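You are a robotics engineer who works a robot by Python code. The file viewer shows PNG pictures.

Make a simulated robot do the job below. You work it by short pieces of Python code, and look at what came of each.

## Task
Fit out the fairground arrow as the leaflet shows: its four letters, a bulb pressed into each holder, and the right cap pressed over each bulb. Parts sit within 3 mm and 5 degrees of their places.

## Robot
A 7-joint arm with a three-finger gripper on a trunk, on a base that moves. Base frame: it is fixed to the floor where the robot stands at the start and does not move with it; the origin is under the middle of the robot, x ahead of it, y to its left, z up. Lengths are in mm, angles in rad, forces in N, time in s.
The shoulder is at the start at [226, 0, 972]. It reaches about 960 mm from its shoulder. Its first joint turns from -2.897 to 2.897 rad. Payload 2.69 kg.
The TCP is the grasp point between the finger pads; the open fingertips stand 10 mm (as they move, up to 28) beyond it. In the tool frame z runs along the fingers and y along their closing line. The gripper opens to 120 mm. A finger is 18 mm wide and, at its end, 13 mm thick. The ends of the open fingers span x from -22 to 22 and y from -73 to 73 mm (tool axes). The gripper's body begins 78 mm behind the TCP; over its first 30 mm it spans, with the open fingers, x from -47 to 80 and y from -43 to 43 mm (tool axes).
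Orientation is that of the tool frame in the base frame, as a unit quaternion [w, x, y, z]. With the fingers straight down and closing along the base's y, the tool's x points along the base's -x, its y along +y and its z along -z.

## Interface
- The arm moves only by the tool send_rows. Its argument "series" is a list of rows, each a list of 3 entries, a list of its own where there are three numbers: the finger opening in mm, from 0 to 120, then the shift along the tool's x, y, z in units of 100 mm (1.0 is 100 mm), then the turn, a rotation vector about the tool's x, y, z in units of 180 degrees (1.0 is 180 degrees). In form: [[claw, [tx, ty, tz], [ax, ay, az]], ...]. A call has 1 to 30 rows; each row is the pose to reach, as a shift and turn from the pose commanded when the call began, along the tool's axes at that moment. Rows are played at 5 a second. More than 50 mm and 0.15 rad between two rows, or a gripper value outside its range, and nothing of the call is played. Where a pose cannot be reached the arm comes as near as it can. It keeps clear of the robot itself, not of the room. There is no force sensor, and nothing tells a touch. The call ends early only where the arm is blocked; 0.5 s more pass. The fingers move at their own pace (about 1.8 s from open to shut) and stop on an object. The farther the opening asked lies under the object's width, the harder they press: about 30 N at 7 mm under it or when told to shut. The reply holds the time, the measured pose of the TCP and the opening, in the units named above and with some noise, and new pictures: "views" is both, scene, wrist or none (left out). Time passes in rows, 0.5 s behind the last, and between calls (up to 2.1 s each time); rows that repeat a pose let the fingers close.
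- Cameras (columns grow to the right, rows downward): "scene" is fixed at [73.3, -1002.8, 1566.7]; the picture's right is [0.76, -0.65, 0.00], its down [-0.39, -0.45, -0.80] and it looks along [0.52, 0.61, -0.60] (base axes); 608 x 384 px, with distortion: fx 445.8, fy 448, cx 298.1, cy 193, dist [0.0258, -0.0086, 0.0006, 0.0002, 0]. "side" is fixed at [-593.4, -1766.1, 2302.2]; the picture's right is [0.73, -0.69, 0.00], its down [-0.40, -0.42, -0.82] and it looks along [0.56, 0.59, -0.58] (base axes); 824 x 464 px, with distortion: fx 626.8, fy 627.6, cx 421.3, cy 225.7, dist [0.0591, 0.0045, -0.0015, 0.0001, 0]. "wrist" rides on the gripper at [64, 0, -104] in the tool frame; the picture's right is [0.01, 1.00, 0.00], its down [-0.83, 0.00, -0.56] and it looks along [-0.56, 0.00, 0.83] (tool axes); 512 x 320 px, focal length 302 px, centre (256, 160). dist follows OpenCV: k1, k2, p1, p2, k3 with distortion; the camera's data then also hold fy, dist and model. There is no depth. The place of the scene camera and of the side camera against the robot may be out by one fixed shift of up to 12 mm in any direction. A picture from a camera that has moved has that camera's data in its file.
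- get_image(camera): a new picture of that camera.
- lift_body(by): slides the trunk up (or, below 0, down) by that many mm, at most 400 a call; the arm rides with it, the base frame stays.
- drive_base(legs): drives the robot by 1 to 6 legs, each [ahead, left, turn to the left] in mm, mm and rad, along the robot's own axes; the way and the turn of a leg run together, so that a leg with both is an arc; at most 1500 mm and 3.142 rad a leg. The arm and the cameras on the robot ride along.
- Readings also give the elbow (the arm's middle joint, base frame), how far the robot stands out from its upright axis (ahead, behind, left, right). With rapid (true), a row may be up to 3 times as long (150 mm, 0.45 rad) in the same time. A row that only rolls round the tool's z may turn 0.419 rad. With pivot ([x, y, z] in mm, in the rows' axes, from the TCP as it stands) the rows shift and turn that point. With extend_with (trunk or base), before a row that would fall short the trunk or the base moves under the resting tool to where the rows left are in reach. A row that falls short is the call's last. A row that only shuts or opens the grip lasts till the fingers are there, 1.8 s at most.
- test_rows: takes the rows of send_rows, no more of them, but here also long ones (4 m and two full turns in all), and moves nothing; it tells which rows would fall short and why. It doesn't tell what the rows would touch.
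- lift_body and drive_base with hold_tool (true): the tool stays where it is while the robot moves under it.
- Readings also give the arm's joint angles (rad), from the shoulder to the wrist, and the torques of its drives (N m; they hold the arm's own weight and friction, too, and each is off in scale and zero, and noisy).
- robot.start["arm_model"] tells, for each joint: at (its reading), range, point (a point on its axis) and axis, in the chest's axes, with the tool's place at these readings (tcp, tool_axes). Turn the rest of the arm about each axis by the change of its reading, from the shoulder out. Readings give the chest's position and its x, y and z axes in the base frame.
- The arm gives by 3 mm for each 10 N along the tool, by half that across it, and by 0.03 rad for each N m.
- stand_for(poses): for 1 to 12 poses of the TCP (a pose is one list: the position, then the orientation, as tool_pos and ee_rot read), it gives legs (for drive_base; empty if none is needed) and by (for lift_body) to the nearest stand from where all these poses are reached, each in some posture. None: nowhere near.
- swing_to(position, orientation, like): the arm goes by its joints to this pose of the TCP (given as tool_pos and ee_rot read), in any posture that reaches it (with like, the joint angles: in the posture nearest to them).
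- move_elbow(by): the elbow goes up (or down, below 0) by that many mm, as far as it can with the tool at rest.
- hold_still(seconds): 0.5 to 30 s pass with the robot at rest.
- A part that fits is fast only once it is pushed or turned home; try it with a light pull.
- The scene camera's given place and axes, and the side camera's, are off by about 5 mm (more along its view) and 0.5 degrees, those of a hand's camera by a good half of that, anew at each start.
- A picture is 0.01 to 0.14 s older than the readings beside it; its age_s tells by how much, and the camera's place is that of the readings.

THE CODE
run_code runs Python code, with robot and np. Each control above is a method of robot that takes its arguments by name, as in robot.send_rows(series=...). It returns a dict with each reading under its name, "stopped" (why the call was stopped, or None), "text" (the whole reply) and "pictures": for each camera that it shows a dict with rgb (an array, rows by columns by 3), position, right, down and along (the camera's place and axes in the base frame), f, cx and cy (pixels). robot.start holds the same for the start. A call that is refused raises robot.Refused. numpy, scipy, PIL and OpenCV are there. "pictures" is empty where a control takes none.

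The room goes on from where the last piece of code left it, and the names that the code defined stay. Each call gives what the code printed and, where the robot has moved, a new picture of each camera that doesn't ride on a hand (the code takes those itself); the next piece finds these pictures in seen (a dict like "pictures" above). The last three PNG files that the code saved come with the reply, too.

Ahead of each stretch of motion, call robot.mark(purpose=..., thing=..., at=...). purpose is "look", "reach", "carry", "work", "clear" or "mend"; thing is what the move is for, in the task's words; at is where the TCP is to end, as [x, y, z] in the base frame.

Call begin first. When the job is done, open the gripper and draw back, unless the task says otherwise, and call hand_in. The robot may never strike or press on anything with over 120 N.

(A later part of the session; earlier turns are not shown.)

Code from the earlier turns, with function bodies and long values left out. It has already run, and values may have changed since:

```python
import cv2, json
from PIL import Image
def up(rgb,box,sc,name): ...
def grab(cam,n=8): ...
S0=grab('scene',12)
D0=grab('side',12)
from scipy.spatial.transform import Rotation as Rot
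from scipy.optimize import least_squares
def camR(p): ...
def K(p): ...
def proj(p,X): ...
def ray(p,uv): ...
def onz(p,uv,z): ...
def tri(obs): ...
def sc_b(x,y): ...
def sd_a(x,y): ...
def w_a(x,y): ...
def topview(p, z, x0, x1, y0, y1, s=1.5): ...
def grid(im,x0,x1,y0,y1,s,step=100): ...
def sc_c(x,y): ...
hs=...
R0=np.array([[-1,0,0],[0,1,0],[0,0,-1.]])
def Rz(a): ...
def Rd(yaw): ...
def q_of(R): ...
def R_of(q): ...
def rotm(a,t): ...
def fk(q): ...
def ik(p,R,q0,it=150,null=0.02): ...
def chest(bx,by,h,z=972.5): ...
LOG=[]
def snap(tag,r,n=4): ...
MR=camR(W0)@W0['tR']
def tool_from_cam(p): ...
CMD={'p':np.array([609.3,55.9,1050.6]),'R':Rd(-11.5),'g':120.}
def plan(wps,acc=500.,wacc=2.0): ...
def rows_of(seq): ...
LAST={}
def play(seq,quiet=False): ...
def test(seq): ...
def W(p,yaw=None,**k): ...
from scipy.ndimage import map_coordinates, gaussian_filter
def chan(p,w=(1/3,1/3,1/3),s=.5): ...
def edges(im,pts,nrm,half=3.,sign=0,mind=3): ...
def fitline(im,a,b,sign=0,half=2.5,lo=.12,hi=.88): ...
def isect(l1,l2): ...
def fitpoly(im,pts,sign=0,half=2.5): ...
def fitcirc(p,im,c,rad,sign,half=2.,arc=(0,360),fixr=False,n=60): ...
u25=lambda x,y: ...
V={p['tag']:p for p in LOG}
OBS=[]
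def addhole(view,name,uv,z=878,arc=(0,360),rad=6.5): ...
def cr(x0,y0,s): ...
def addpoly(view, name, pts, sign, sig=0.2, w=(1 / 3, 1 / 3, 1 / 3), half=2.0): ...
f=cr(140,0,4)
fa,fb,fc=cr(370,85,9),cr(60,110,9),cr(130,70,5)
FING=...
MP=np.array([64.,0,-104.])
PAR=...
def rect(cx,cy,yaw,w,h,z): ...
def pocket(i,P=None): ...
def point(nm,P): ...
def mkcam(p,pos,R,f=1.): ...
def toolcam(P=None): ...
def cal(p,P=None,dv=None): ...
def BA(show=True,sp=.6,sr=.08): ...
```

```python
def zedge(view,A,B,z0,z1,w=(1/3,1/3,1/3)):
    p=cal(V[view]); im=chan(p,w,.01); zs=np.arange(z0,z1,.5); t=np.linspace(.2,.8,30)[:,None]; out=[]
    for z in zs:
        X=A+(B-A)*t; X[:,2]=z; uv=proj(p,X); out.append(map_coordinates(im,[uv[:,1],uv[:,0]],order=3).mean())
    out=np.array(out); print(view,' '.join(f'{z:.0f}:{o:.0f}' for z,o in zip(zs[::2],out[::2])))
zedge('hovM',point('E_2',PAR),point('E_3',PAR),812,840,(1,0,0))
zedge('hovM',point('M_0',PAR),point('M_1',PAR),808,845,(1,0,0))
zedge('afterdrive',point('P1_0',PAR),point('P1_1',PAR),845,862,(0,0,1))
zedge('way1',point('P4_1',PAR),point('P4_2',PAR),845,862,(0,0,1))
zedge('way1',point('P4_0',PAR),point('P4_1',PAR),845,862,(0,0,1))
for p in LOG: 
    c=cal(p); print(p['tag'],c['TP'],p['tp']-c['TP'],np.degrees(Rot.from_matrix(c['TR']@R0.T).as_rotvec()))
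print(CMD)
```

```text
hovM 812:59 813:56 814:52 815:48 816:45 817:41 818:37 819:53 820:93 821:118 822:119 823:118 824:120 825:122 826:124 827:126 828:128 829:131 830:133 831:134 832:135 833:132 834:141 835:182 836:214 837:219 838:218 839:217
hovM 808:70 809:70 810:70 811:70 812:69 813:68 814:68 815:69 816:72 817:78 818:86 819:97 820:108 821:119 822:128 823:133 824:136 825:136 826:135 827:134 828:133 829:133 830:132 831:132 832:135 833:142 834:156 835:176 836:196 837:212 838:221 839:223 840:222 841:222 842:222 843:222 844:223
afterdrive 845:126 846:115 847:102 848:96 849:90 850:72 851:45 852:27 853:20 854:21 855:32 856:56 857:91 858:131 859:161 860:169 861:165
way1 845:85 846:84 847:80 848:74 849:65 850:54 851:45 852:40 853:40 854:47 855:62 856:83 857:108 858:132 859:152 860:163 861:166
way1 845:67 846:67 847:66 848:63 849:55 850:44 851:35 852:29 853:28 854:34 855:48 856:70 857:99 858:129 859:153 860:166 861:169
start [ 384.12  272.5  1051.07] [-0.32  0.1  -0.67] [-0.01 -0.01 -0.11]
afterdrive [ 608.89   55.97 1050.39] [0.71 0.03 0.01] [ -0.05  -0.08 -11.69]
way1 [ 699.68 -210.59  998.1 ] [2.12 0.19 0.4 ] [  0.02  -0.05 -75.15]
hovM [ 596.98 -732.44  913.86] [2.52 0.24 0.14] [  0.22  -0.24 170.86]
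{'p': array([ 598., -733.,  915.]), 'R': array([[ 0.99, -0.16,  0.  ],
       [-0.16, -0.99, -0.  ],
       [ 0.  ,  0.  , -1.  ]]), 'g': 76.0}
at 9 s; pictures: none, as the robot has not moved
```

```python
ZT=819.6
BI={'p':np.zeros(3),'R':np.eye(3)}
def setbias(p):
    c=cal(p); BI['p']=c['TP']-CMD['p']; BI['R']=c['TR']@CMD['R'].T
    print('true TCP',c['TP'],'bias',BI['p'],np.degrees(Rot.from_matrix(BI['R']).as_rotvec())); return c
def WT(p,R=None,**k):
    d=dict(p=np.array(p,float)-BI['p'],**k)
    if R is not None: d['R']=BI['R'].T@(Rd(R) if np.isscalar(R) else R)
    return d
def look(tag,name='a.png',sc=2.5,n=4):
    p=snap(tag,LAST['r'],n); V[tag]=p
    if name: up(p['rgb'],(0,0,512,320),sc,name)
    return p
def grip(g,seq=None):
    seq=list(seq or []); p,R=(seq[-1][:2] if seq else (CMD['p'],CMD['R'])); return seq+[(p.copy(),R.copy(),g)]
setbias(V['hovM'])
x,y,a=PAR['tM']
robot.mark(purpose='reach',thing='letter M',at=[float(x),float(y),854])
seq=plan([WT([x,y,880],a-180,g=70,r=15,v=150),WT([x,y,854.2],g=68,v=70)])
r=play(grip(49,seq)); p=look('gripM'); c=cal(p); print(c['TP'])
```

```text
true TCP [ 596.98 -732.44  913.86] bias [-1.02  0.56 -1.14] [ 0.17  0.14 -0.14]
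t 10.9 rows 5 pos [602.8, -735.3, 855.5] err [0.48 1.09 0.16] [-0.07 -0.07  0.3 ] g 56.2 q [ 1.72  1.78 -1.51  1.37 -1.38  1.66 -0.4 ] tq [-0.2  21.22 10.18 -1.76 -0.1  -0.14  0.  ] elb [311.2, -523.2, 1049.5] cz 972.8
[ 603.31 -735.89  854.97]
at 11 s; pictures: scene, side, a.png
```

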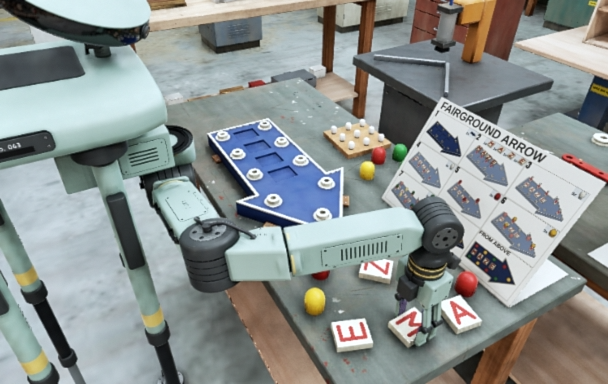

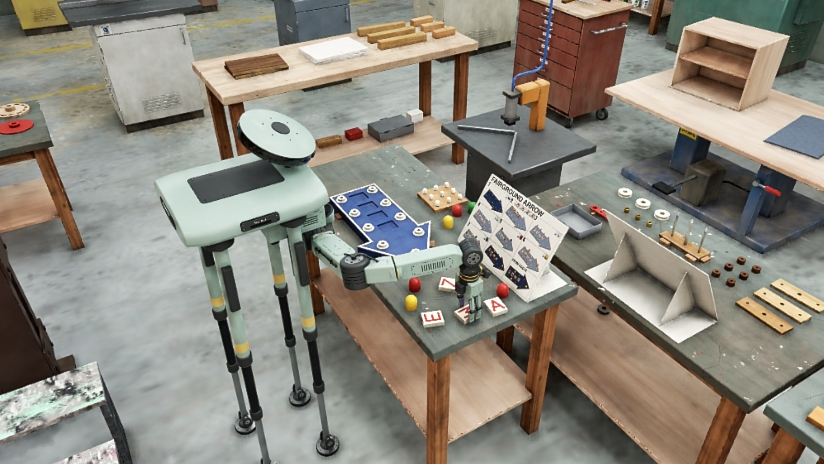

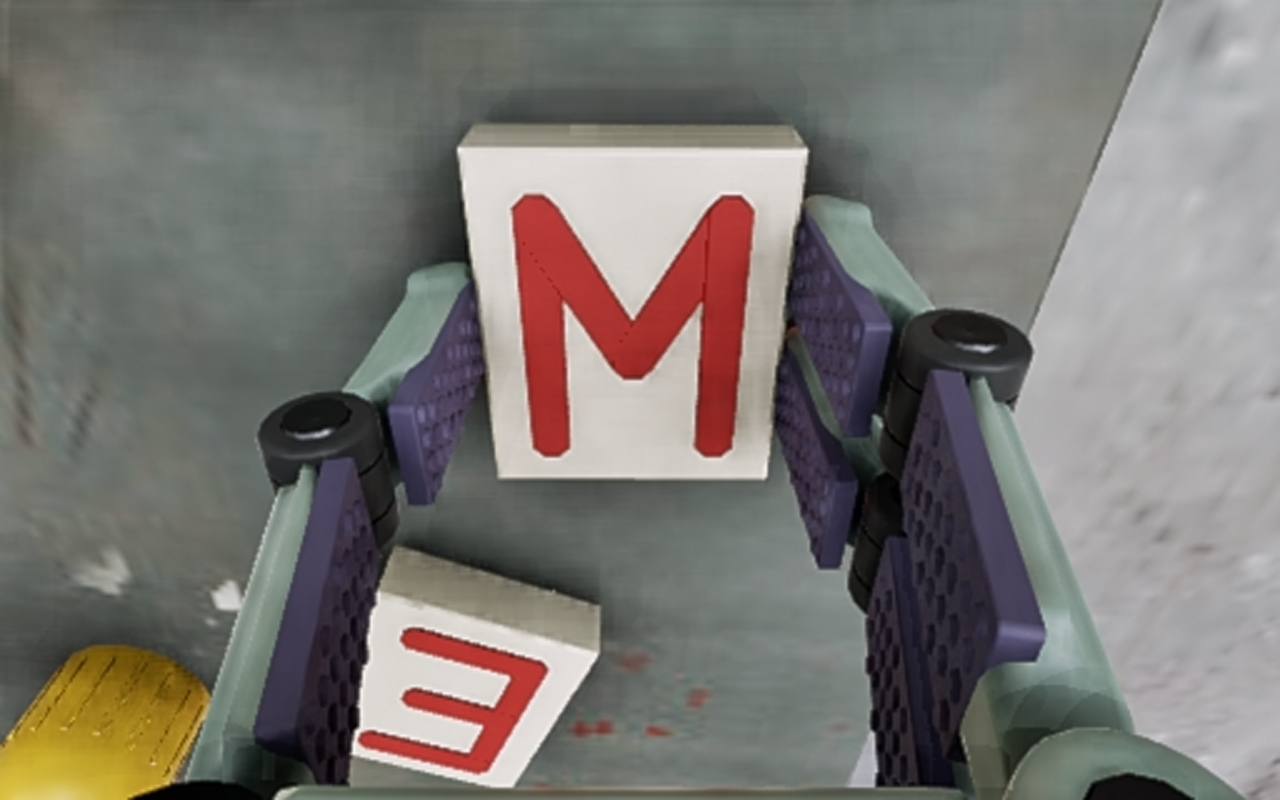

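```python
TW,TH=56.3,68.3
def tile_in_hand(p,x0=(0,0,20.),rep=True):
    c=toolcam(); im=chan(p,(0,0,1))
    def cor(x): return (Rot.from_rotvec(np.radians(x[3:6])).as_matrix()@np.array([[TH/2,-TW/2,0],[TH/2,TW/2,0],[-TH/2,TW/2,0],[-TH/2,-TW/2,0]]).T).T+x[:3]
    x=np.r_[x0,0,0,0]
    for half in (7,2):
        C=fitpoly(im,proj(c,cor(x)),1,half)
        f=least_squares(lambda x:np.r_[(proj(c,cor(x))-C).ravel()/.2,x[3:5]/1.5],x); x=f.x
    if rep: print('tile in hand',x,'res',abs(f.fun[:8]*.2).max().round(2))
    return x
th=tile_in_hand(V['gripM']); c=cal(V['gripM']); print(c['TP']+c['TR']@th[:3])
pc,pa=pocket(1)
BI['p'][:]=0; BI['R']=np.eye(3)
robot.mark(purpose='carry',thing='letter M',at=[float(pc[0]),float(pc[1]),886])
P=CMD['p']
seq=plan([W([P[0],P[1],940],r=55,v=180),W([700,-250,950],r=200),W([pc[0],pc[1],945],pa-180,r=30),W([pc[0],pc[1],910])])
test(seq); r=play(seq); p=look('hovP1'); setbias(p); th=tile_in_hand(p)
```

```text
tile in hand [-1.71 -0.54 20.81 -0.79 -0.9  -0.26] res 0.69
[ 601.73 -735.2   834.15]
22 every row is in reach
t 15.7 rows 22 pos [769.2, 49.7, 909.7] err [ 0.85  0.16 -0.3 ] [0.   0.   0.06] g 56.2 q [ 0.29  1.94 -1.35  1.93 -1.15  1.63  1.7 ] tq [-0.38 14.55  9.88 -3.78 -0.18 -0.03 -0.03] elb [709.5, -307.4, 1108.0] cz 972.3
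true TCP [769.01  50.12 908.74] bias [ 0.66  0.58 -1.26] [ 0.3   0.16 -0.09]
tile in hand [ 2.15 -0.44 18.52  0.26 -3.78  0.27] res 2.92
at 16 s; pictures: scene, side, a.png
```

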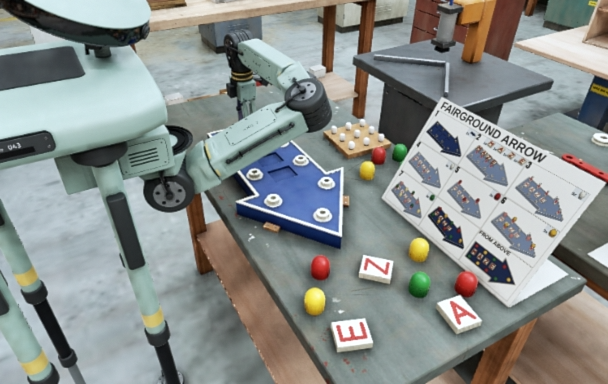

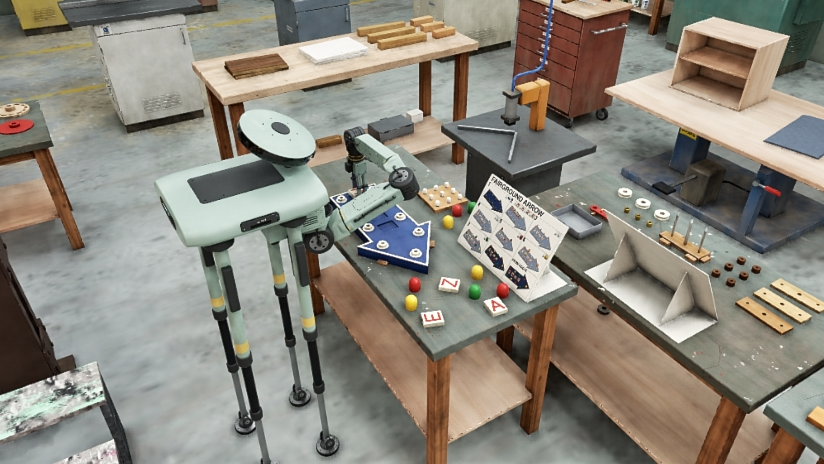

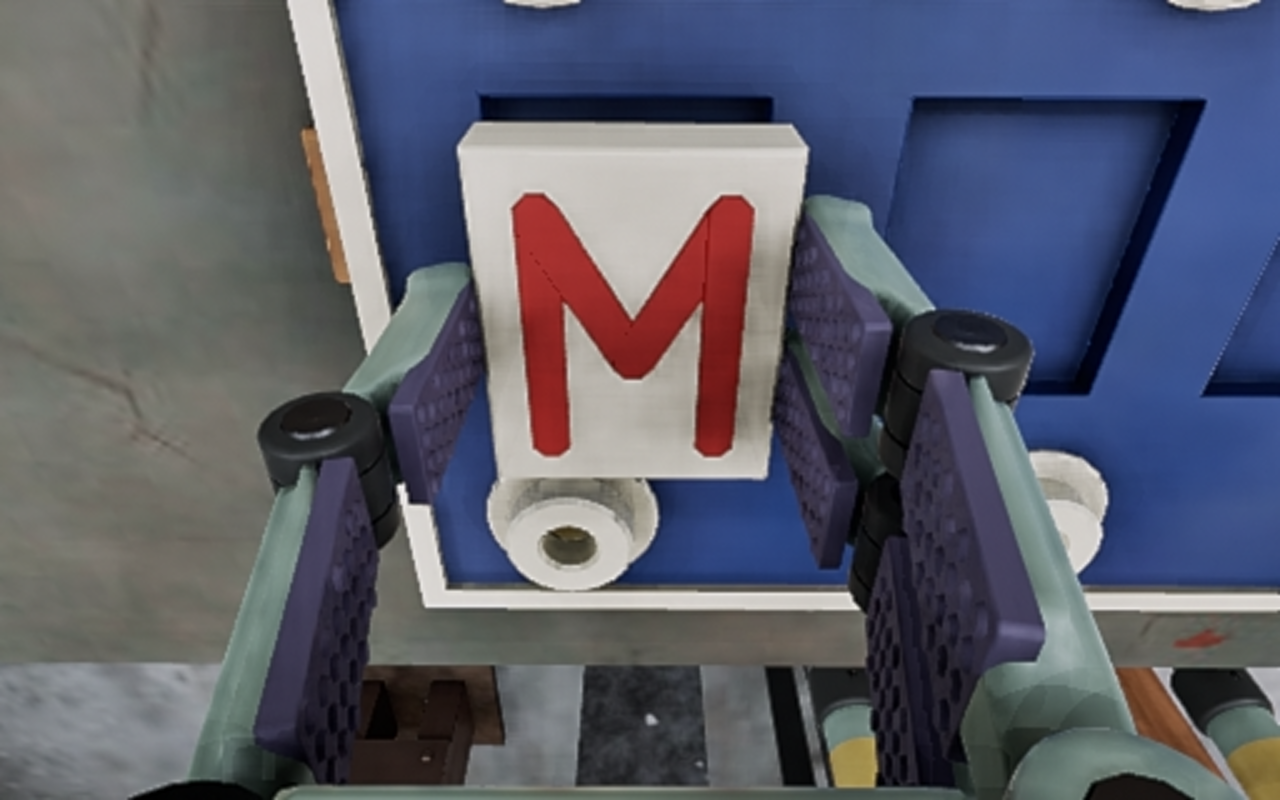

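```python
LOBS=[]
def addline(view,a,b,t0=.1,t1=.9,sign=-1,w=(0,0,1),half=3.,sig=.2):
    c=cal(V[view]); A,B=point(a,PAR),point(b,PAR); e=proj(c,[A+(B-A)*t0,A+(B-A)*t1]); l=fitline(chan(V[view],w),e[0],e[1],sign,half,0,1)
    print(view,a,b,'moved',np.linalg.norm(np.array(l)-e,axis=1)); LOBS.append((view,a,b,np.array(l),sig))
def addh(view,name,arc=(0,360),sig=.15):
    c=cal(V[view]); X=point(name,PAR); cc,rad,res,fr=fitcirc(c,chan(c,(0,0,1)),X,6.8,1,3.,arc); print(view,name,'off',(cc-X)[:2],round(rad,2),round(res,2),round(fr,2)); OBS.append((view,name,proj(c,cc)[0],sig))
def BA(show=True,sp=.6,sr=.08,only=None):
    views=sorted({o[0] for o in OBS}|{o[0] for o in LOBS})
    for v in views: PAR.setdefault('v'+v,np.zeros(6))
    keys=list(PAR) if only is None else ['v'+only]; sz=[len(PAR[k]) for k in keys]; ix=np.cumsum([0]+sz)
    if only: views=[only]
    un=lambda x:{k:x[ix[i]:ix[i+1]] for i,k in enumerate(keys)}
    byv={v:[o for o in OBS if o[0]==v] for v in views}; lbv={v:[o for o in LOBS if o[0]==v] for v in views}
    names={o[1] for v in views for o in byv[v]}|{o[k] for v in views for o in lbv[v] for k in (1,2)}
    def res(x,rep=False):
        P=dict(PAR); P.update(un(x)); out=[]; pc={nm:point(nm,P) for nm in names}
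        for v in views:
            c=cal(V[v],P); es=[]
            if byv[v]:
                e=proj(c,[pc[o[1]] for o in byv[v]])-np.array([o[2] for o in byv[v]]); out.append((e/np.array([o[3] for o in byv[v]])[:,None]).ravel()); es.append(e.ravel())
            for o in lbv[v]:
                a,b=proj(c,[pc[o[1]],pc[o[2]]]); d=(b-a)/np.linalg.norm(b-a); e=(o[3]-a)@np.array([-d[1],d[0]]); out.append(e/o[4]); es.append(e)
            e=np.concatenate(es)
            if rep: print(v,'rms',np.sqrt((e**2).mean()).round(2),'max',abs(e).max().round(2),P['v'+v])
        for k in keys:
            if k[0]=='v': out.append(P[k]/(np.r_[[9]*3,[.5]*3] if k in('vscene','vside') else np.r_[[2.5,2.5,.6],[sr,sr,.2]] if k=='vstart' else np.r_[[sp]*3,[sr]*3]))
        if only: return np.concatenate(out)
        c=toolcam(P)
        for i,(g,L) in enumerate(FING):
            X=[[x0-P['pad'][1]*(1 if x0 in(22,-4,9) else -1),sd*(g/2+P['pad'][0]),P['tips'][i]] for x0,sd,uv in L]; e=proj(c,X)-np.array([q[2] for q in L]); out.append(e.ravel()/.5)
        out+=[P['mt']/2.5,P['mr']/.35,[(P['tips'][0]-10)/.6,P['pad'][0]/.7,P['pad'][1]/1,P['fs'][0]/.3]]
        return np.concatenate(out)
    f=least_squares(res,np.concatenate([PAR[k] for k in keys]),loss='soft_l1',f_scale=2,x_scale='jac',max_nfev=25)
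    PAR.update(un(f.x)); sd=un(np.sqrt(np.diag(np.linalg.pinv(f.jac.T@f.jac))))
    if show:
        res(f.x,True)
        for k in keys:
            if k[0]!='v': print(k,PAR[k],'+-',sd[k])
v='hovP1'
addh(v,'N1')
addline(v,'P1_0','P1_1'); addline(v,'P2_0','P2_1'); addline(v,'P2_1','P2_2'); addline(v,'P2_3','P2_0',.65,.95); addline(v,'P2_2','P2_3',.05,.2); addline(v,'P3_2','P3_3',.75,.95); addline(v,'P3_3','P3_0',.05,.4)
addline(v,'P1_3','P1_0',.94,.99);addline(v,'P1_1','P1_2',.01,.06)
v='gripM'
addline(v,'E_2','E_3',sign=1); addline(v,'E_3','E_0',.1,.7,sign=1)
BA()
c=setbias(V['hovP1']); th=tile_in_hand(V['gripM']); print('tile centre',c['TP']+c['TR']@th[:3],pocket(1))
```

```text
hovP1 N1 off [1.45 2.62] 6.88 0.09 0.98
hovP1 P1_0 P1_1 moved [1.07 0.33]
hovP1 P2_0 P2_1 moved [0.24 1.14]
hovP1 P2_1 P2_2 moved [0. 0.]
hovP1 P2_3 P2_0 moved [5.31 5.93]
hovP1 P2_2 P2_3 moved [0.07 0.03]
hovP1 P3_2 P3_3 moved [0.19 0.28]
hovP1 P3_3 P3_0 moved [1.36 1.37]
hovP1 P1_3 P1_0 moved [2.78 1.47]
hovP1 P1_1 P1_2 moved [1.05 0.12]
gripM E_2 E_3 moved [1.   0.88]
gripM E_3 E_0 moved [0.74 0.86]
afterdrive rms 0.37 max 1.55 [ 0.41  0.07  0.4  -0.02  0.01  0.01]
gripM rms 0.05 max 0.07 [-0.15 -0.13  0.16  0.01  0.01  0.02]
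hovM rms 0.08 max 0.22 [ 0.14 -0.12  0.03 -0.   -0.01 -0.01]
hovP1 rms 1.84 max 6.7 [-0.27 -0.43 -0.38 -0.02  0.06  0.05]
scene rms 0.11 max 0.28 [ 2.28 -0.07 -7.58 -0.12 -0.04 -0.1 ]
start rms 0.01 max 0.01 [ 1.39  0.88  0.07 -0.   -0.01  0.06]
way1 rms 0.18 max 0.46 [-0.2   0.59 -0.25  0.05  0.02 -0.05]
mt [ 2.5   0.3  -0.04] +- [0.44 0.27 0.75]
mr [-0.16  0.04  0.04] +- [0.09 0.09 0.06]
zt [870.68] +- [0.81]
zf [857.39] +- [0.83]
ztile [834.3] +- [0.91]
tile [56.66 68.58] +- [0.19 0.22]
pock [57.91 69.05] +- [0.14 0.16]
pk [768.27  49.72 -11.85  83.84] +- [0.45 0.47 0.07 0.14]
tips [ 9.97 24.33] +- [0.58 0.65]
pad [ 0.29 -0.07] +- [0.2  0.08]
fs [0.27] +- [0.25]
hN1 [700.43  81.01] +- [0.46 0.5 ]
hN2 [675.35 -37.98] +- [0.43 0.43]
hN3 [ 650.85 -154.63] +- [1.04 1.27]
hN4 [ 617.27 -281.08] +- [0.44 0.51]
hT [ 672.97 -404.61] +- [0.45 0.62]
hF4 [ 773.72 -313.62] +- [0.45 0.53]
hF3 [ 793.58 -185.03] +- [0.45 0.46]
hF2 [818.13 -67.87] +- [0.56 0.48]
hF1 [843.15  49.57] +- [0.67 0.54]
tM [ 601.38 -735.85   -8.35] +- [0.55 0.45 0.12]
tA [ 696.92 -778.     70.23] +- [0.77 0.65 0.36]
tZ [ 664.65 -589.6   -56.88] +- [0.57 0.51 0.28]
tE [ 498.08 -672.1   147.84] +- [0.67 0.47 0.13]
true TCP [768.74  49.69 908.36] bias [ 0.39  0.15 -1.64] [ 0.27  0.22 -0.04]
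tile in hand [-1.7  -0.56 20.82 -0.87 -0.92 -0.3 ] res 0.69
tile centre [767.11  50.68 887.55] (array([768.27,  49.72]), np.float64(-11.850709180339104))
at 16 s; pictures: none, as the robot has not moved
```

```python
def overlay(view,box,s,name,extra=()):
    c=cal(V[view]); x0,y0,x1,y1=box; im=cv2.resize(c['rgb'][y0:y1,x0:x1],None,fx=s,fy=s,interpolation=cv2.INTER_CUBIC)
    def pl(X,col):
        X=np.array(X)
        if ((X-c['position'])@c['along']).min()<10: return
        uv=(proj(c,X)-[x0,y0]+.5)*s-.5; cv2.polylines(im,[np.round(uv*16).astype(np.int32)],True,col,1,cv2.LINE_AA,4)
    for i in range(1,5): pl([point(f'P{i}_{k}',PAR) for k in range(4)],(255,255,0))
    for k in hs: pl(circ(point(k,PAR),6.8),(255,0,0))
    for X in extra: pl(X,(0,255,0))
    Image.fromarray(im).save(name)
def circ(c,r,n=48):
    t=np.linspace(0,2*np.pi,n,endpoint=False); return np.array(c)+np.c_[np.cos(t),np.sin(t),0*t]*r
overlay('hovP1',(160,0,512,250),4,'a.png'); overlay('afterdrive',(80,100,330,240),6,'b.png')
```

```text
at 16 s; pictures: a.png, b.png
```

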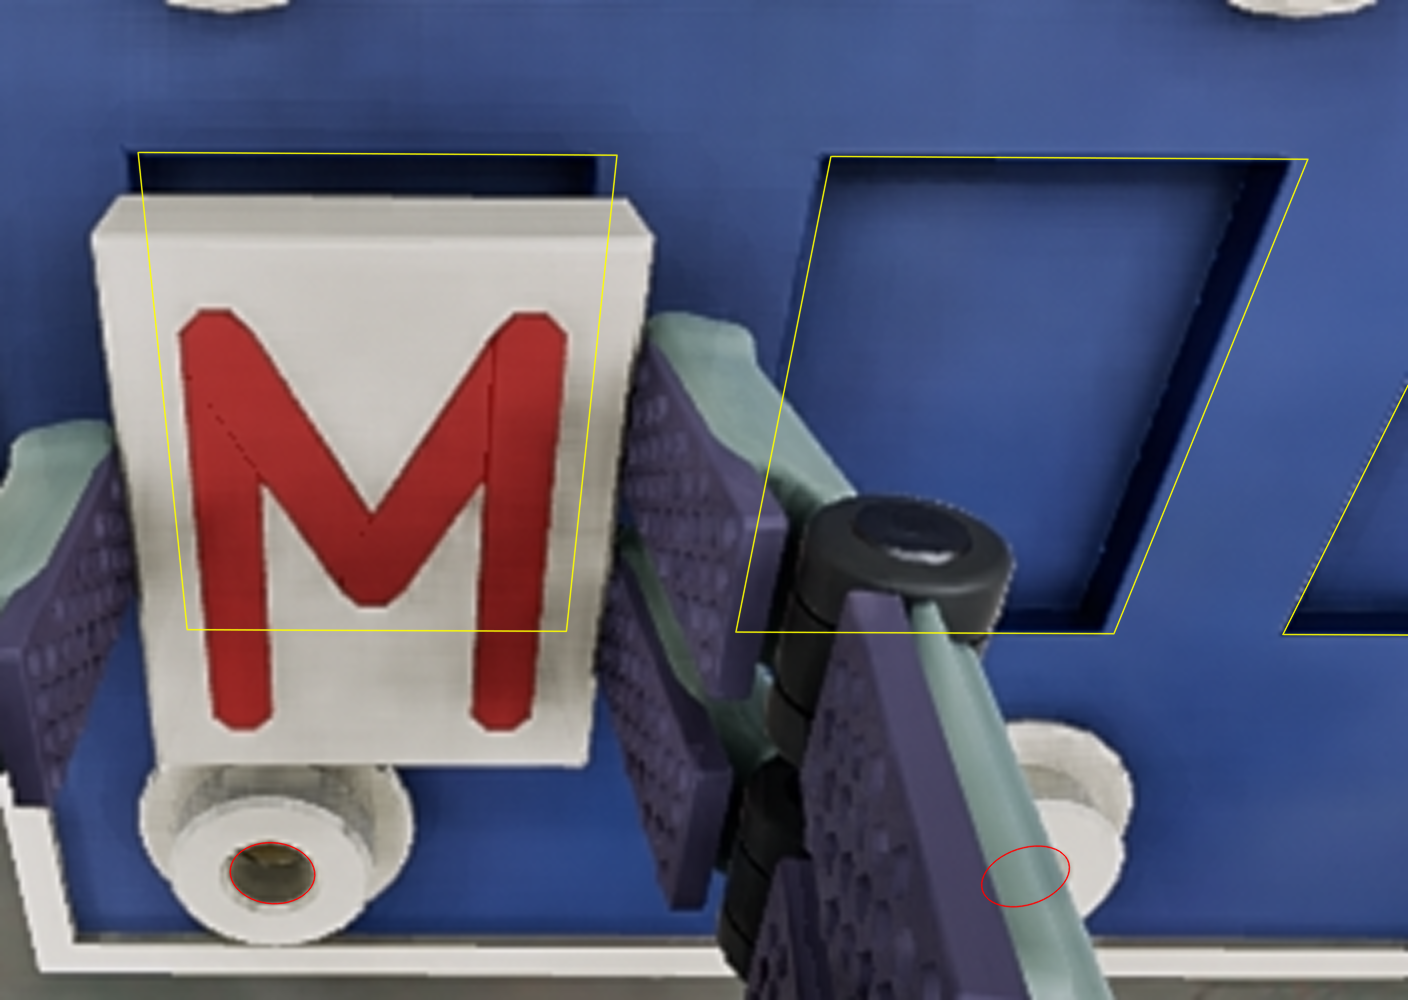

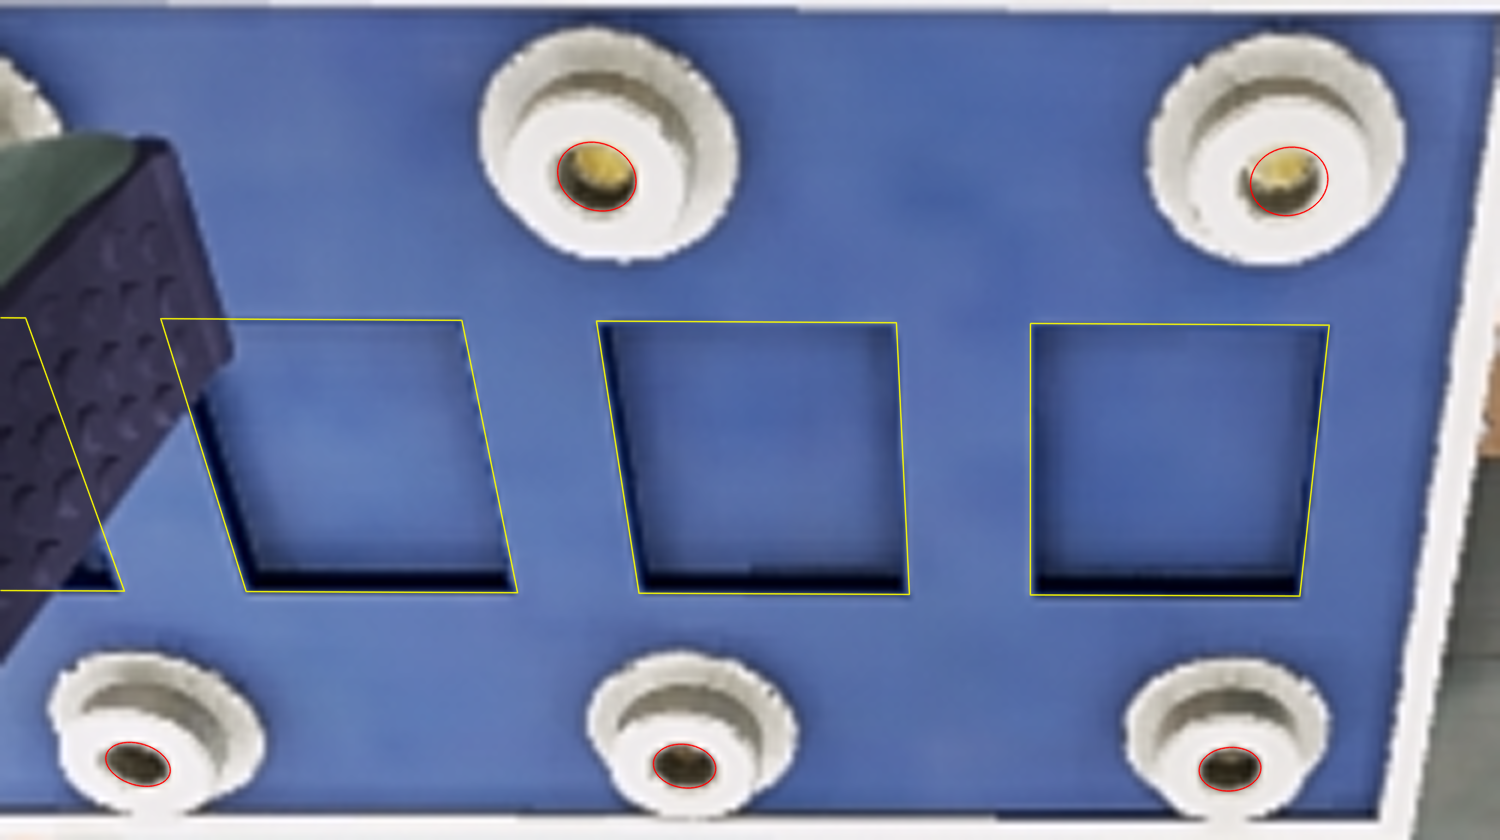

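```python
def addline(view,a,b,t0=.1,t1=.9,sign=-1,w=(0,0,1),half=7.,sig=.25):
    c=cal(V[view]); A,B=point(a,PAR),point(b,PAR); e=proj(c,[A+(B-A)*t0,A+(B-A)*t1]); im=chan(V[view],w)
    d=(e[1]-e[0])/np.linalg.norm(e[1]-e[0]); nn=np.array([-d[1],d[0]]); pts=e[0]+np.linspace(0,1,30)[:,None]*(e[1]-e[0])
    E,ok=edges(im,pts,np.tile(nn,(30,1)),half,sign,2)
    if ok.mean()<.5: print(view,a,b,'not found'); return
    o=np.median(((E-pts)@nn)[ok]); l=fitline(im,e[0]+o*nn,e[1]+o*nn,sign,1.8,0,1)
    print(view,a,b,'moved',(np.array(l)-e)@nn); LOBS.append((view,a,b,np.array(l),sig))
LOBS[:]=[o for o in LOBS if o[0]!='hovP1']
v='hovP1'
addline(v,'P1_0','P1_1'); addline(v,'P2_0','P2_1'); addline(v,'P2_1','P2_2'); addline(v,'P2_3','P2_0',.65,.95); addline(v,'P2_2','P2_3',.08,.22); addline(v,'P3_2','P3_3',.75,.95); addline(v,'P3_3','P3_0',.05,.4)
addline(v,'P1_3','P1_0',.94,.985,sig=.5);addline(v,'P1_1','P1_2',.015,.06,sig=.5)
BA(sp=.8)
c=setbias(V['hovP1']); th=tile_in_hand(V['gripM']); print('tile centre',c['TP']+c['TR']@th[:3],pocket(1))
overlay('hovP1',(160,0,512,250),4,'a.png')
```

```text
hovP1 P1_0 P1_1 moved [ 0.63 -0.22]
hovP1 P2_0 P2_1 moved [-0.37  0.51]
hovP1 P2_1 P2_2 moved [3.57 2.96]
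hovP1 P2_3 P2_0 moved [-3.07 -2.87]
hovP1 P2_2 P2_3 moved [0.23 0.19]
hovP1 P3_2 P3_3 moved [ 0.01 -0.12]
hovP1 P3_3 P3_0 moved [-0.24 -0.23]
hovP1 P1_3 P1_0 moved [-2.98 -2.92]
hovP1 P1_1 P1_2 moved [4.78 4.27]
afterdrive rms 0.21 max 0.51 [ 0.53  1.24  0.53  0.02 -0.01 -0.  ]
gripM rms 0.07 max 0.1 [-0.17 -0.11  0.18  0.    0.01  0.01]
hovM rms 0.08 max 0.19 [ 0.06 -0.18  0.04 -0.02 -0.01  0.01]
hovP1 rms 0.37 max 0.77 [-0.68 -1.59  0.    0.08 -0.02 -0.  ]
scene rms 0.11 max 0.25 [ 2.77 -0.29 -7.37 -0.11 -0.01 -0.07]
start rms 0.01 max 0.01 [ 1.    1.19  0.03  0.   -0.01  0.06]
way1 rms 0.1 max 0.24 [ 0.11  0.33 -0.81  0.02 -0.01  0.02]
mt [ 2.29  0.85 -0.02] +- [0.43 0.27 0.76]
mr [0.03 0.11 0.12] +- [0.09 0.1  0.07]
zt [870.72] +- [0.87]
zf [857.42] +- [0.89]
ztile [834.34] +- [0.97]
tile [56.66 68.55] +- [0.2  0.24]
pock [57.31 69.01] +- [0.14 0.17]
pk [768.22  50.59 -11.81  84.18] +- [0.57 0.73 0.08 0.17]
tips [ 9.97 24.32] +- [0.58 0.66]
pad [ 0.28 -0.06] +- [0.21 0.08]
fs [0.19] +- [0.25]
hN1 [699.94  80.26] +- [0.56 0.75]
hN2 [675.22 -37.33] +- [0.52 0.64]
hN3 [ 650.72 -154.48] +- [1.08 1.33]
hN4 [ 617.39 -281.16] +- [0.51 0.6 ]
hT [ 673.01 -404.43] +- [0.52 0.69]
hF4 [ 773.49 -313.36] +- [0.53 0.62]
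hF3 [ 793.31 -185.1 ] +- [0.54 0.6 ]
hF2 [818.01 -67.43] +- [0.65 0.67]
hF1 [842.91  50.1 ] +- [0.76 0.79]
tM [ 601.39 -735.82   -8.38] +- [0.66 0.57 0.12]
tA [ 696.91 -777.89   70.25] +- [0.86 0.75 0.36]
tZ [ 664.56 -589.49  -56.85] +- [0.64 0.6  0.28]
tE [ 498.13 -671.98  147.84] +- [0.76 0.58 0.13]
true TCP [768.33  48.53 908.74] bias [-0.02 -1.01 -1.26] [ 0.37  0.14 -0.09]
tile in hand [-1.72 -0.5  20.83 -0.69 -0.85 -0.23] res 0.68
tile centre [766.71  49.51 887.92] (array([768.22,  50.59]), np.float64(-11.812692810207519))
at 16 s; pictures: a.png
```

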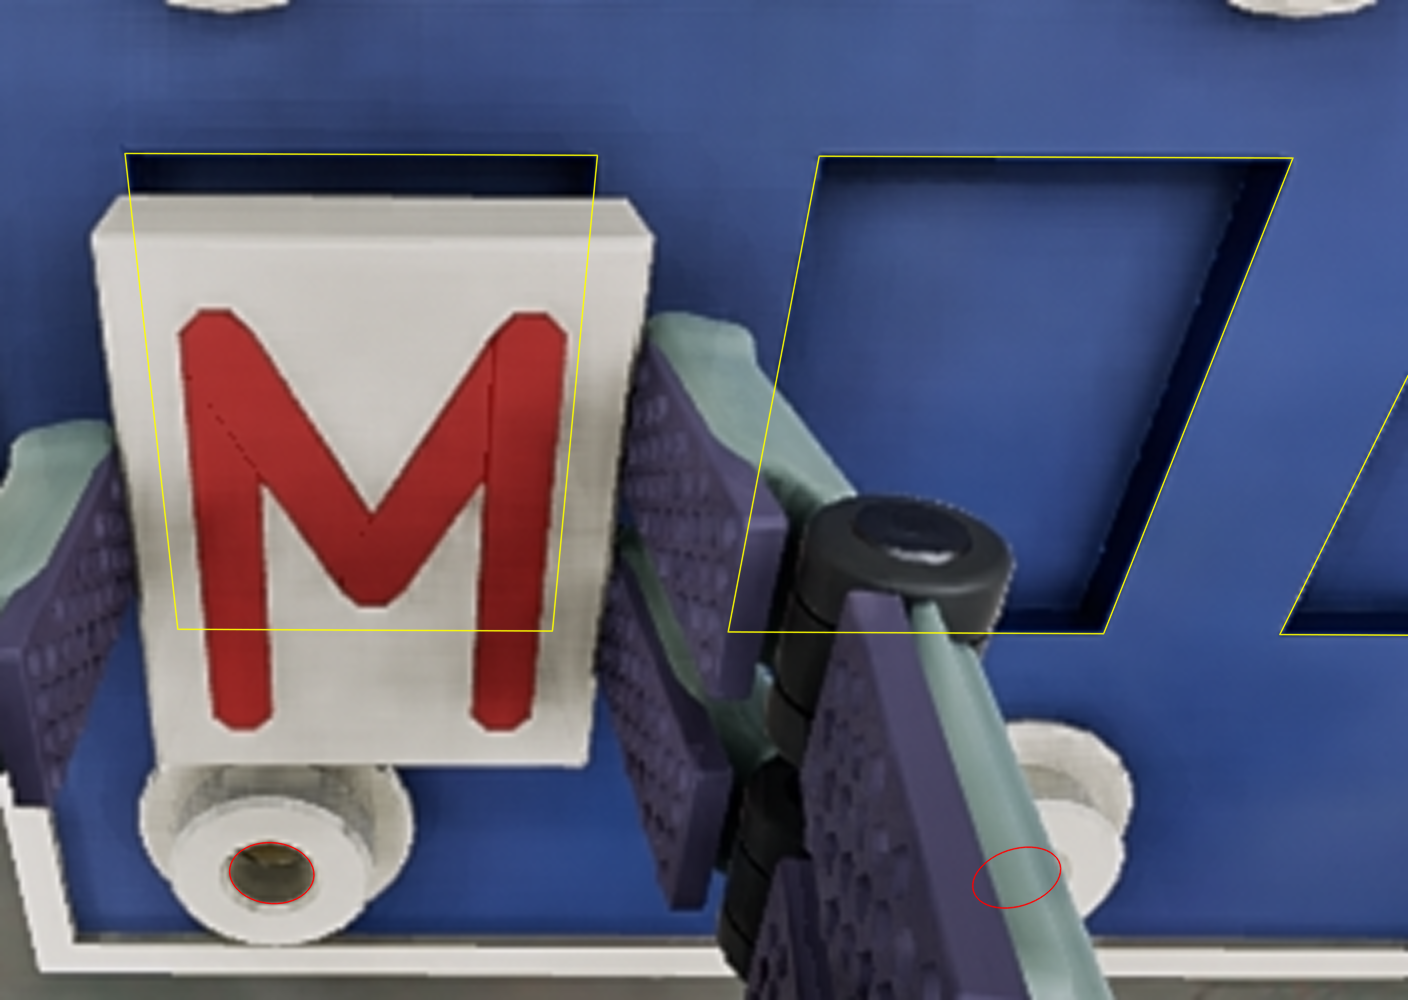

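```python
def tile_target(i,th,zbot,flip=180):
    pc,pa=pocket(i); R=Rd(pa-flip-(-th[5])); b=np.array([th[0],th[1],th[2]+15.])
    return np.r_[pc,zbot]-R@b,R
tp,tR=tile_target(1,th,PAR['zf'][0]+2.5); print(tp)
seq=plan([WT(tp+[0,0,6],tR,r=4,v=60),WT(tp,v=40)])
r=play(seq); p=look('lowP1'); c=setbias(p); overlay('lowP1',(160,0,512,250),4,'a.png')
```

```text
[769.8   49.74 895.75]
t 16.5 rows 2 pos [771.7, 50.3, 896.5] err [ 1.88 -0.45 -0.51] [-0.33 -0.02  0.36] g 56.2 q [ 0.28  1.93 -1.38  1.94 -1.17  1.62  1.71] tq [-0.64 14.61  9.8  -3.18 -0.19 -0.04  0.02] elb [715.3, -304.5, 1102.2] cz 972.3
true TCP [770.92  50.09 895.95] bias [ 1.11 -0.66 -1.06] [-0.13  0.1   0.13]
at 17 s; pictures: scene, side, a.png
```

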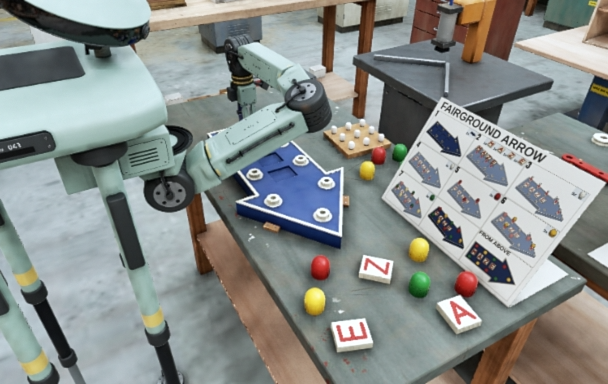

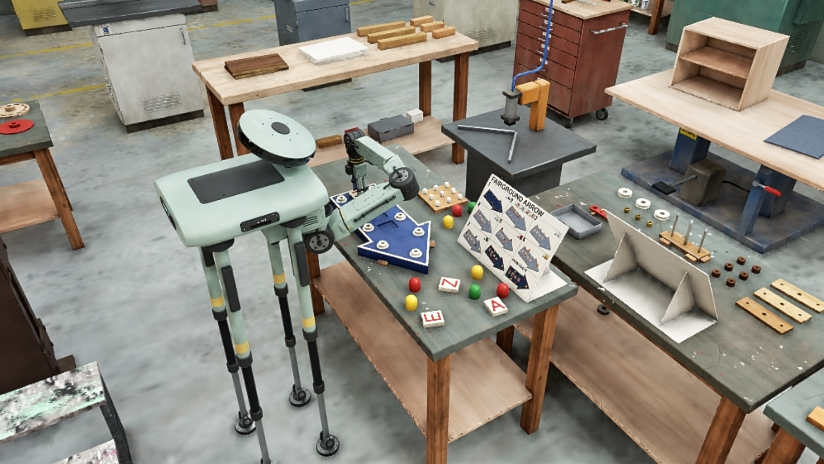

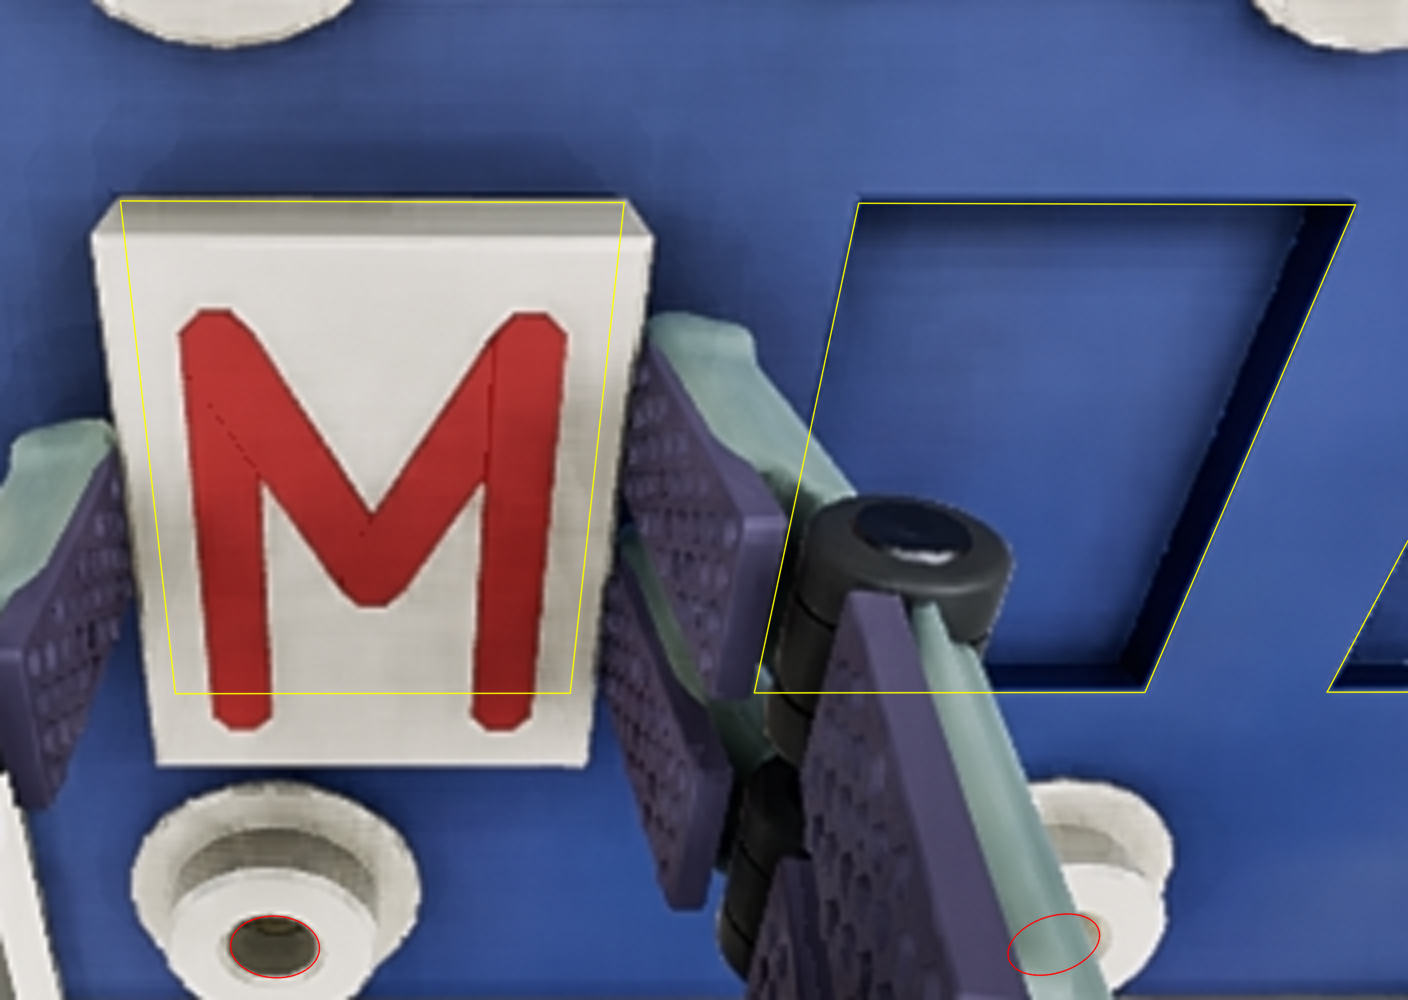

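```python
v='lowP1'
addh(v,'N1'); addline(v,'P2_0','P2_1'); addline(v,'P2_1','P2_2'); addline(v,'P2_3','P2_0',.7,.95); addline(v,'P2_2','P2_3',.08,.3); addline(v,'P3_2','P3_3',.86,.97); addline(v,'P3_3','P3_0',.05,.2)
BA(sp=.8)
c=setbias(V[v]); th=tile_in_hand(V['gripM']); th2=tile_in_hand(V[v],th[:3])
def tile_bottom_edge(p,th):
    c=toolcam(); im=chan(p,(1,0,0)); A=np.array([th[0]+TH/2,-24,th[2]+15]);B=A+[0,48,0]; e=proj(c,[A,B]); l=fitline(im,e[0],e[1],1,3); X=onz(c,l,th[2]+15); print('bottom edge in tool',X.ravel(),'expected x',A[0]); return X
tile_bottom_edge(V[v],th)
def report(i,c,th):
    pc,pa=pocket(i); b=c['TP']+c['TR']@[th[0],th[1],th[2]+15]; d=Rz(-pa)@(b-np.r_[pc,PAR['zf']]); yaw=np.degrees(np.arctan2(c['TR'][1,0],c['TR'][0,0]))-th[5]
    print('tile bottom vs pocket rim (up,left,z)',d,'yaw',(yaw-pa+90)%180-90); return d
report(1,c,th)
up(V[v]['rgb'],(175,35,335,80),9,'a.png')
```

```text
lowP1 N1 off [0.35 0.38] 6.82 0.07 1.0
lowP1 P2_0 P2_1 moved [-1.14 -1.42]
lowP1 P2_1 P2_2 moved [0.29 0.53]
lowP1 P2_3 P2_0 moved [-1.25 -0.75]
lowP1 P2_2 P2_3 moved [0.77 0.81]
lowP1 P3_2 P3_3 moved [1.06 0.96]
lowP1 P3_3 P3_0 moved [0.64 0.33]
afterdrive rms 0.22 max 0.55 [ 0.57  1.64  0.64  0.03 -0.01 -0.01]
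gripM rms 0.07 max 0.1 [-0.17 -0.11  0.19 -0.    0.01  0.01]
hovM rms 0.09 max 0.2 [ 0.09 -0.22  0.07 -0.03 -0.01  0.01]
hovP1 rms 0.36 max 0.67 [-0.47 -1.44  0.16  0.06 -0.03  0.04]
lowP1 rms 0.23 max 0.51 [-0.47 -0.27 -0.21  0.04  0.02 -0.08]
scene rms 0.11 max 0.26 [ 3.16 -0.46 -7.27 -0.1   0.01 -0.07]
start rms 0.01 max 0.01 [ 0.94  1.67  0.01  0.   -0.    0.08]
way1 rms 0.11 max 0.22 [ 0.34  0.37 -0.87  0.02 -0.01  0.03]
mt [2.32 1.04 0.01] +- [0.43 0.25 0.75]
mr [0.09 0.09 0.15] +- [0.08 0.09 0.06]
zt [870.76] +- [0.83]
zf [857.41] +- [0.85]
ztile [834.42] +- [0.94]
tile [56.64 68.53] +- [0.2  0.23]
pock [57.29 68.92] +- [0.13 0.14]
pk [768.4   50.8  -11.81  84.27] +- [0.47 0.56 0.07 0.16]
tips [ 9.97 24.3 ] +- [0.58 0.65]
pad [ 0.26 -0.06] +- [0.2  0.08]
fs [0.23] +- [0.25]
hN1 [700.05  80.44] +- [0.48 0.58]
hN2 [675.32 -37.12] +- [0.47 0.53]
hN3 [ 650.86 -154.37] +- [1.06 1.29]
hN4 [ 617.56 -281.14] +- [0.49 0.56]
hT [ 673.13 -404.41] +- [0.51 0.67]
hF4 [ 773.57 -313.32] +- [0.5  0.57]
hF3 [ 793.39 -185.14] +- [0.49 0.51]
hF2 [818.14 -67.33] +- [0.58 0.55]
hF1 [843.03  50.22] +- [0.67 0.62]
tM [ 601.41 -735.83   -8.4 ] +- [0.66 0.57 0.12]
tA [ 696.89 -777.9    70.25] +- [0.86 0.75 0.36]
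tZ [ 664.58 -589.51  -56.86] +- [0.64 0.59 0.28]
tE [ 498.21 -671.96  147.82] +- [0.76 0.58 0.13]
true TCP [770.45  49.82 895.74] bias [ 0.63 -0.93 -1.27] [-0.09  0.12  0.05]
tile in hand [-1.75 -0.47 20.88 -0.64 -0.88 -0.19] res 0.68
tile in hand [-1.76 -0.46 21.07  0.09 -0.98 -0.11] res 0.44
bottom edge in tool [ 32.82 -23.96  35.88  32.6   23.98  35.88] expected x 32.397868927645405
tile bottom vs pocket rim (up,left,z) [ 0.53 -0.35  2.44] yaw 0.10513676516154646
at 17 s; pictures: a.png
```

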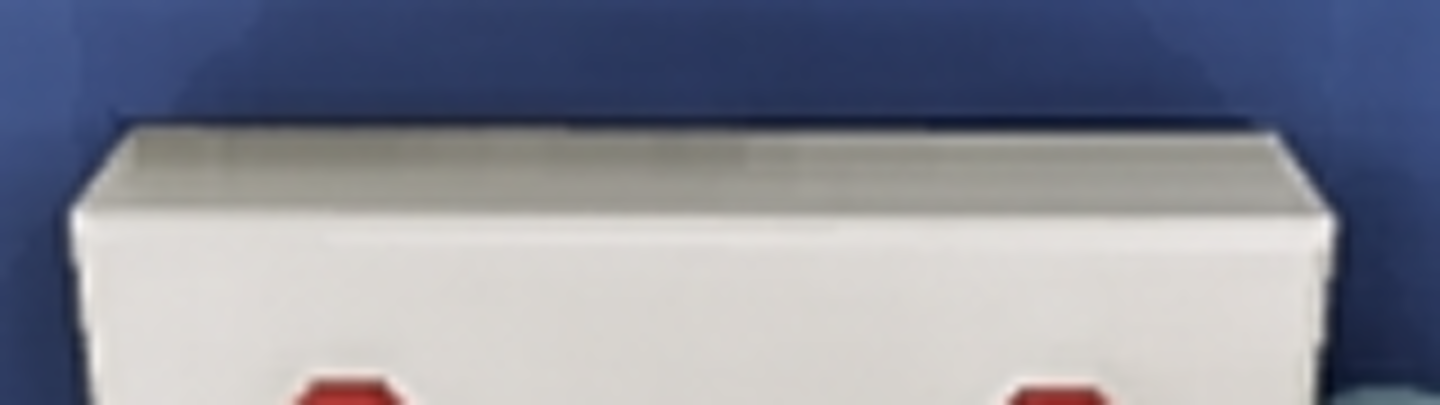

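```python
def insert_seq(d,depth,pa=-11.8):
    sh=-Rz(pa)@np.array([d[0],d[1],0]); P=CMD['p']; R=CMD['R']; g=CMD['g']; tot=d[2]+depth
    return [(P+sh+[0,0,-min(1,d[2]*.3)],R,g),(P+sh+[0,0,-(d[2]+1)],R,g),(P+sh+[0,0,-tot],R,g)]
d=report(1,c,th)
r=play(insert_seq(d,6.5)); p=look('inP1',None); v='inP1'
addh(v,'N1'); addline(v,'P2_0','P2_1'); addline(v,'P2_1','P2_2'); addline(v,'P2_3','P2_0',.7,.95); addline(v,'P2_2','P2_3',.08,.3)
BA(False,only=v,sp=1); c=setbias(p); th2=tile_in_hand(p,th[:3]); report(1,c,th2); overlay(v,(160,0,512,250),4,'a.png')
```

```text
tile bottom vs pocket rim (up,left,z) [ 0.53 -0.35  2.44] yaw 0.10513676516154646
t 17.4 rows 3 pos [771.0, 51.1, 888.9] err [ 1.63 -0.1   0.82] [-0.33 -0.02  0.36] g 56.2 q [ 0.28  1.92 -1.4   1.95 -1.19  1.61  1.71] tq [ 0.29 14.95 10.07 -3.39 -0.14 -0.07  0.04] elb [716.8, -301.5, 1101.7] cz 972.3
inP1 N1 off [-0.13  0.47] 6.9 0.07 1.0
inP1 P2_0 P2_1 moved [-1.86 -0.25]
inP1 P2_1 P2_2 moved [-1.67 -0.86]
inP1 P2_3 P2_0 moved [0.06 0.79]
inP1 P2_2 P2_3 moved [-0.31 -0.28]
true TCP [769.86  50.74 887.71] bias [ 0.48 -0.46 -0.36] [-0.12  0.12  0.08]
tile in hand [-1.72 -0.45 20.98  0.21 -0.9  -0.02] res 0.43
tile bottom vs pocket rim (up,left,z) [-0.2   0.39 -5.68] yaw -0.04059482252273483
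at 17 s; pictures: scene, side, a.png
```

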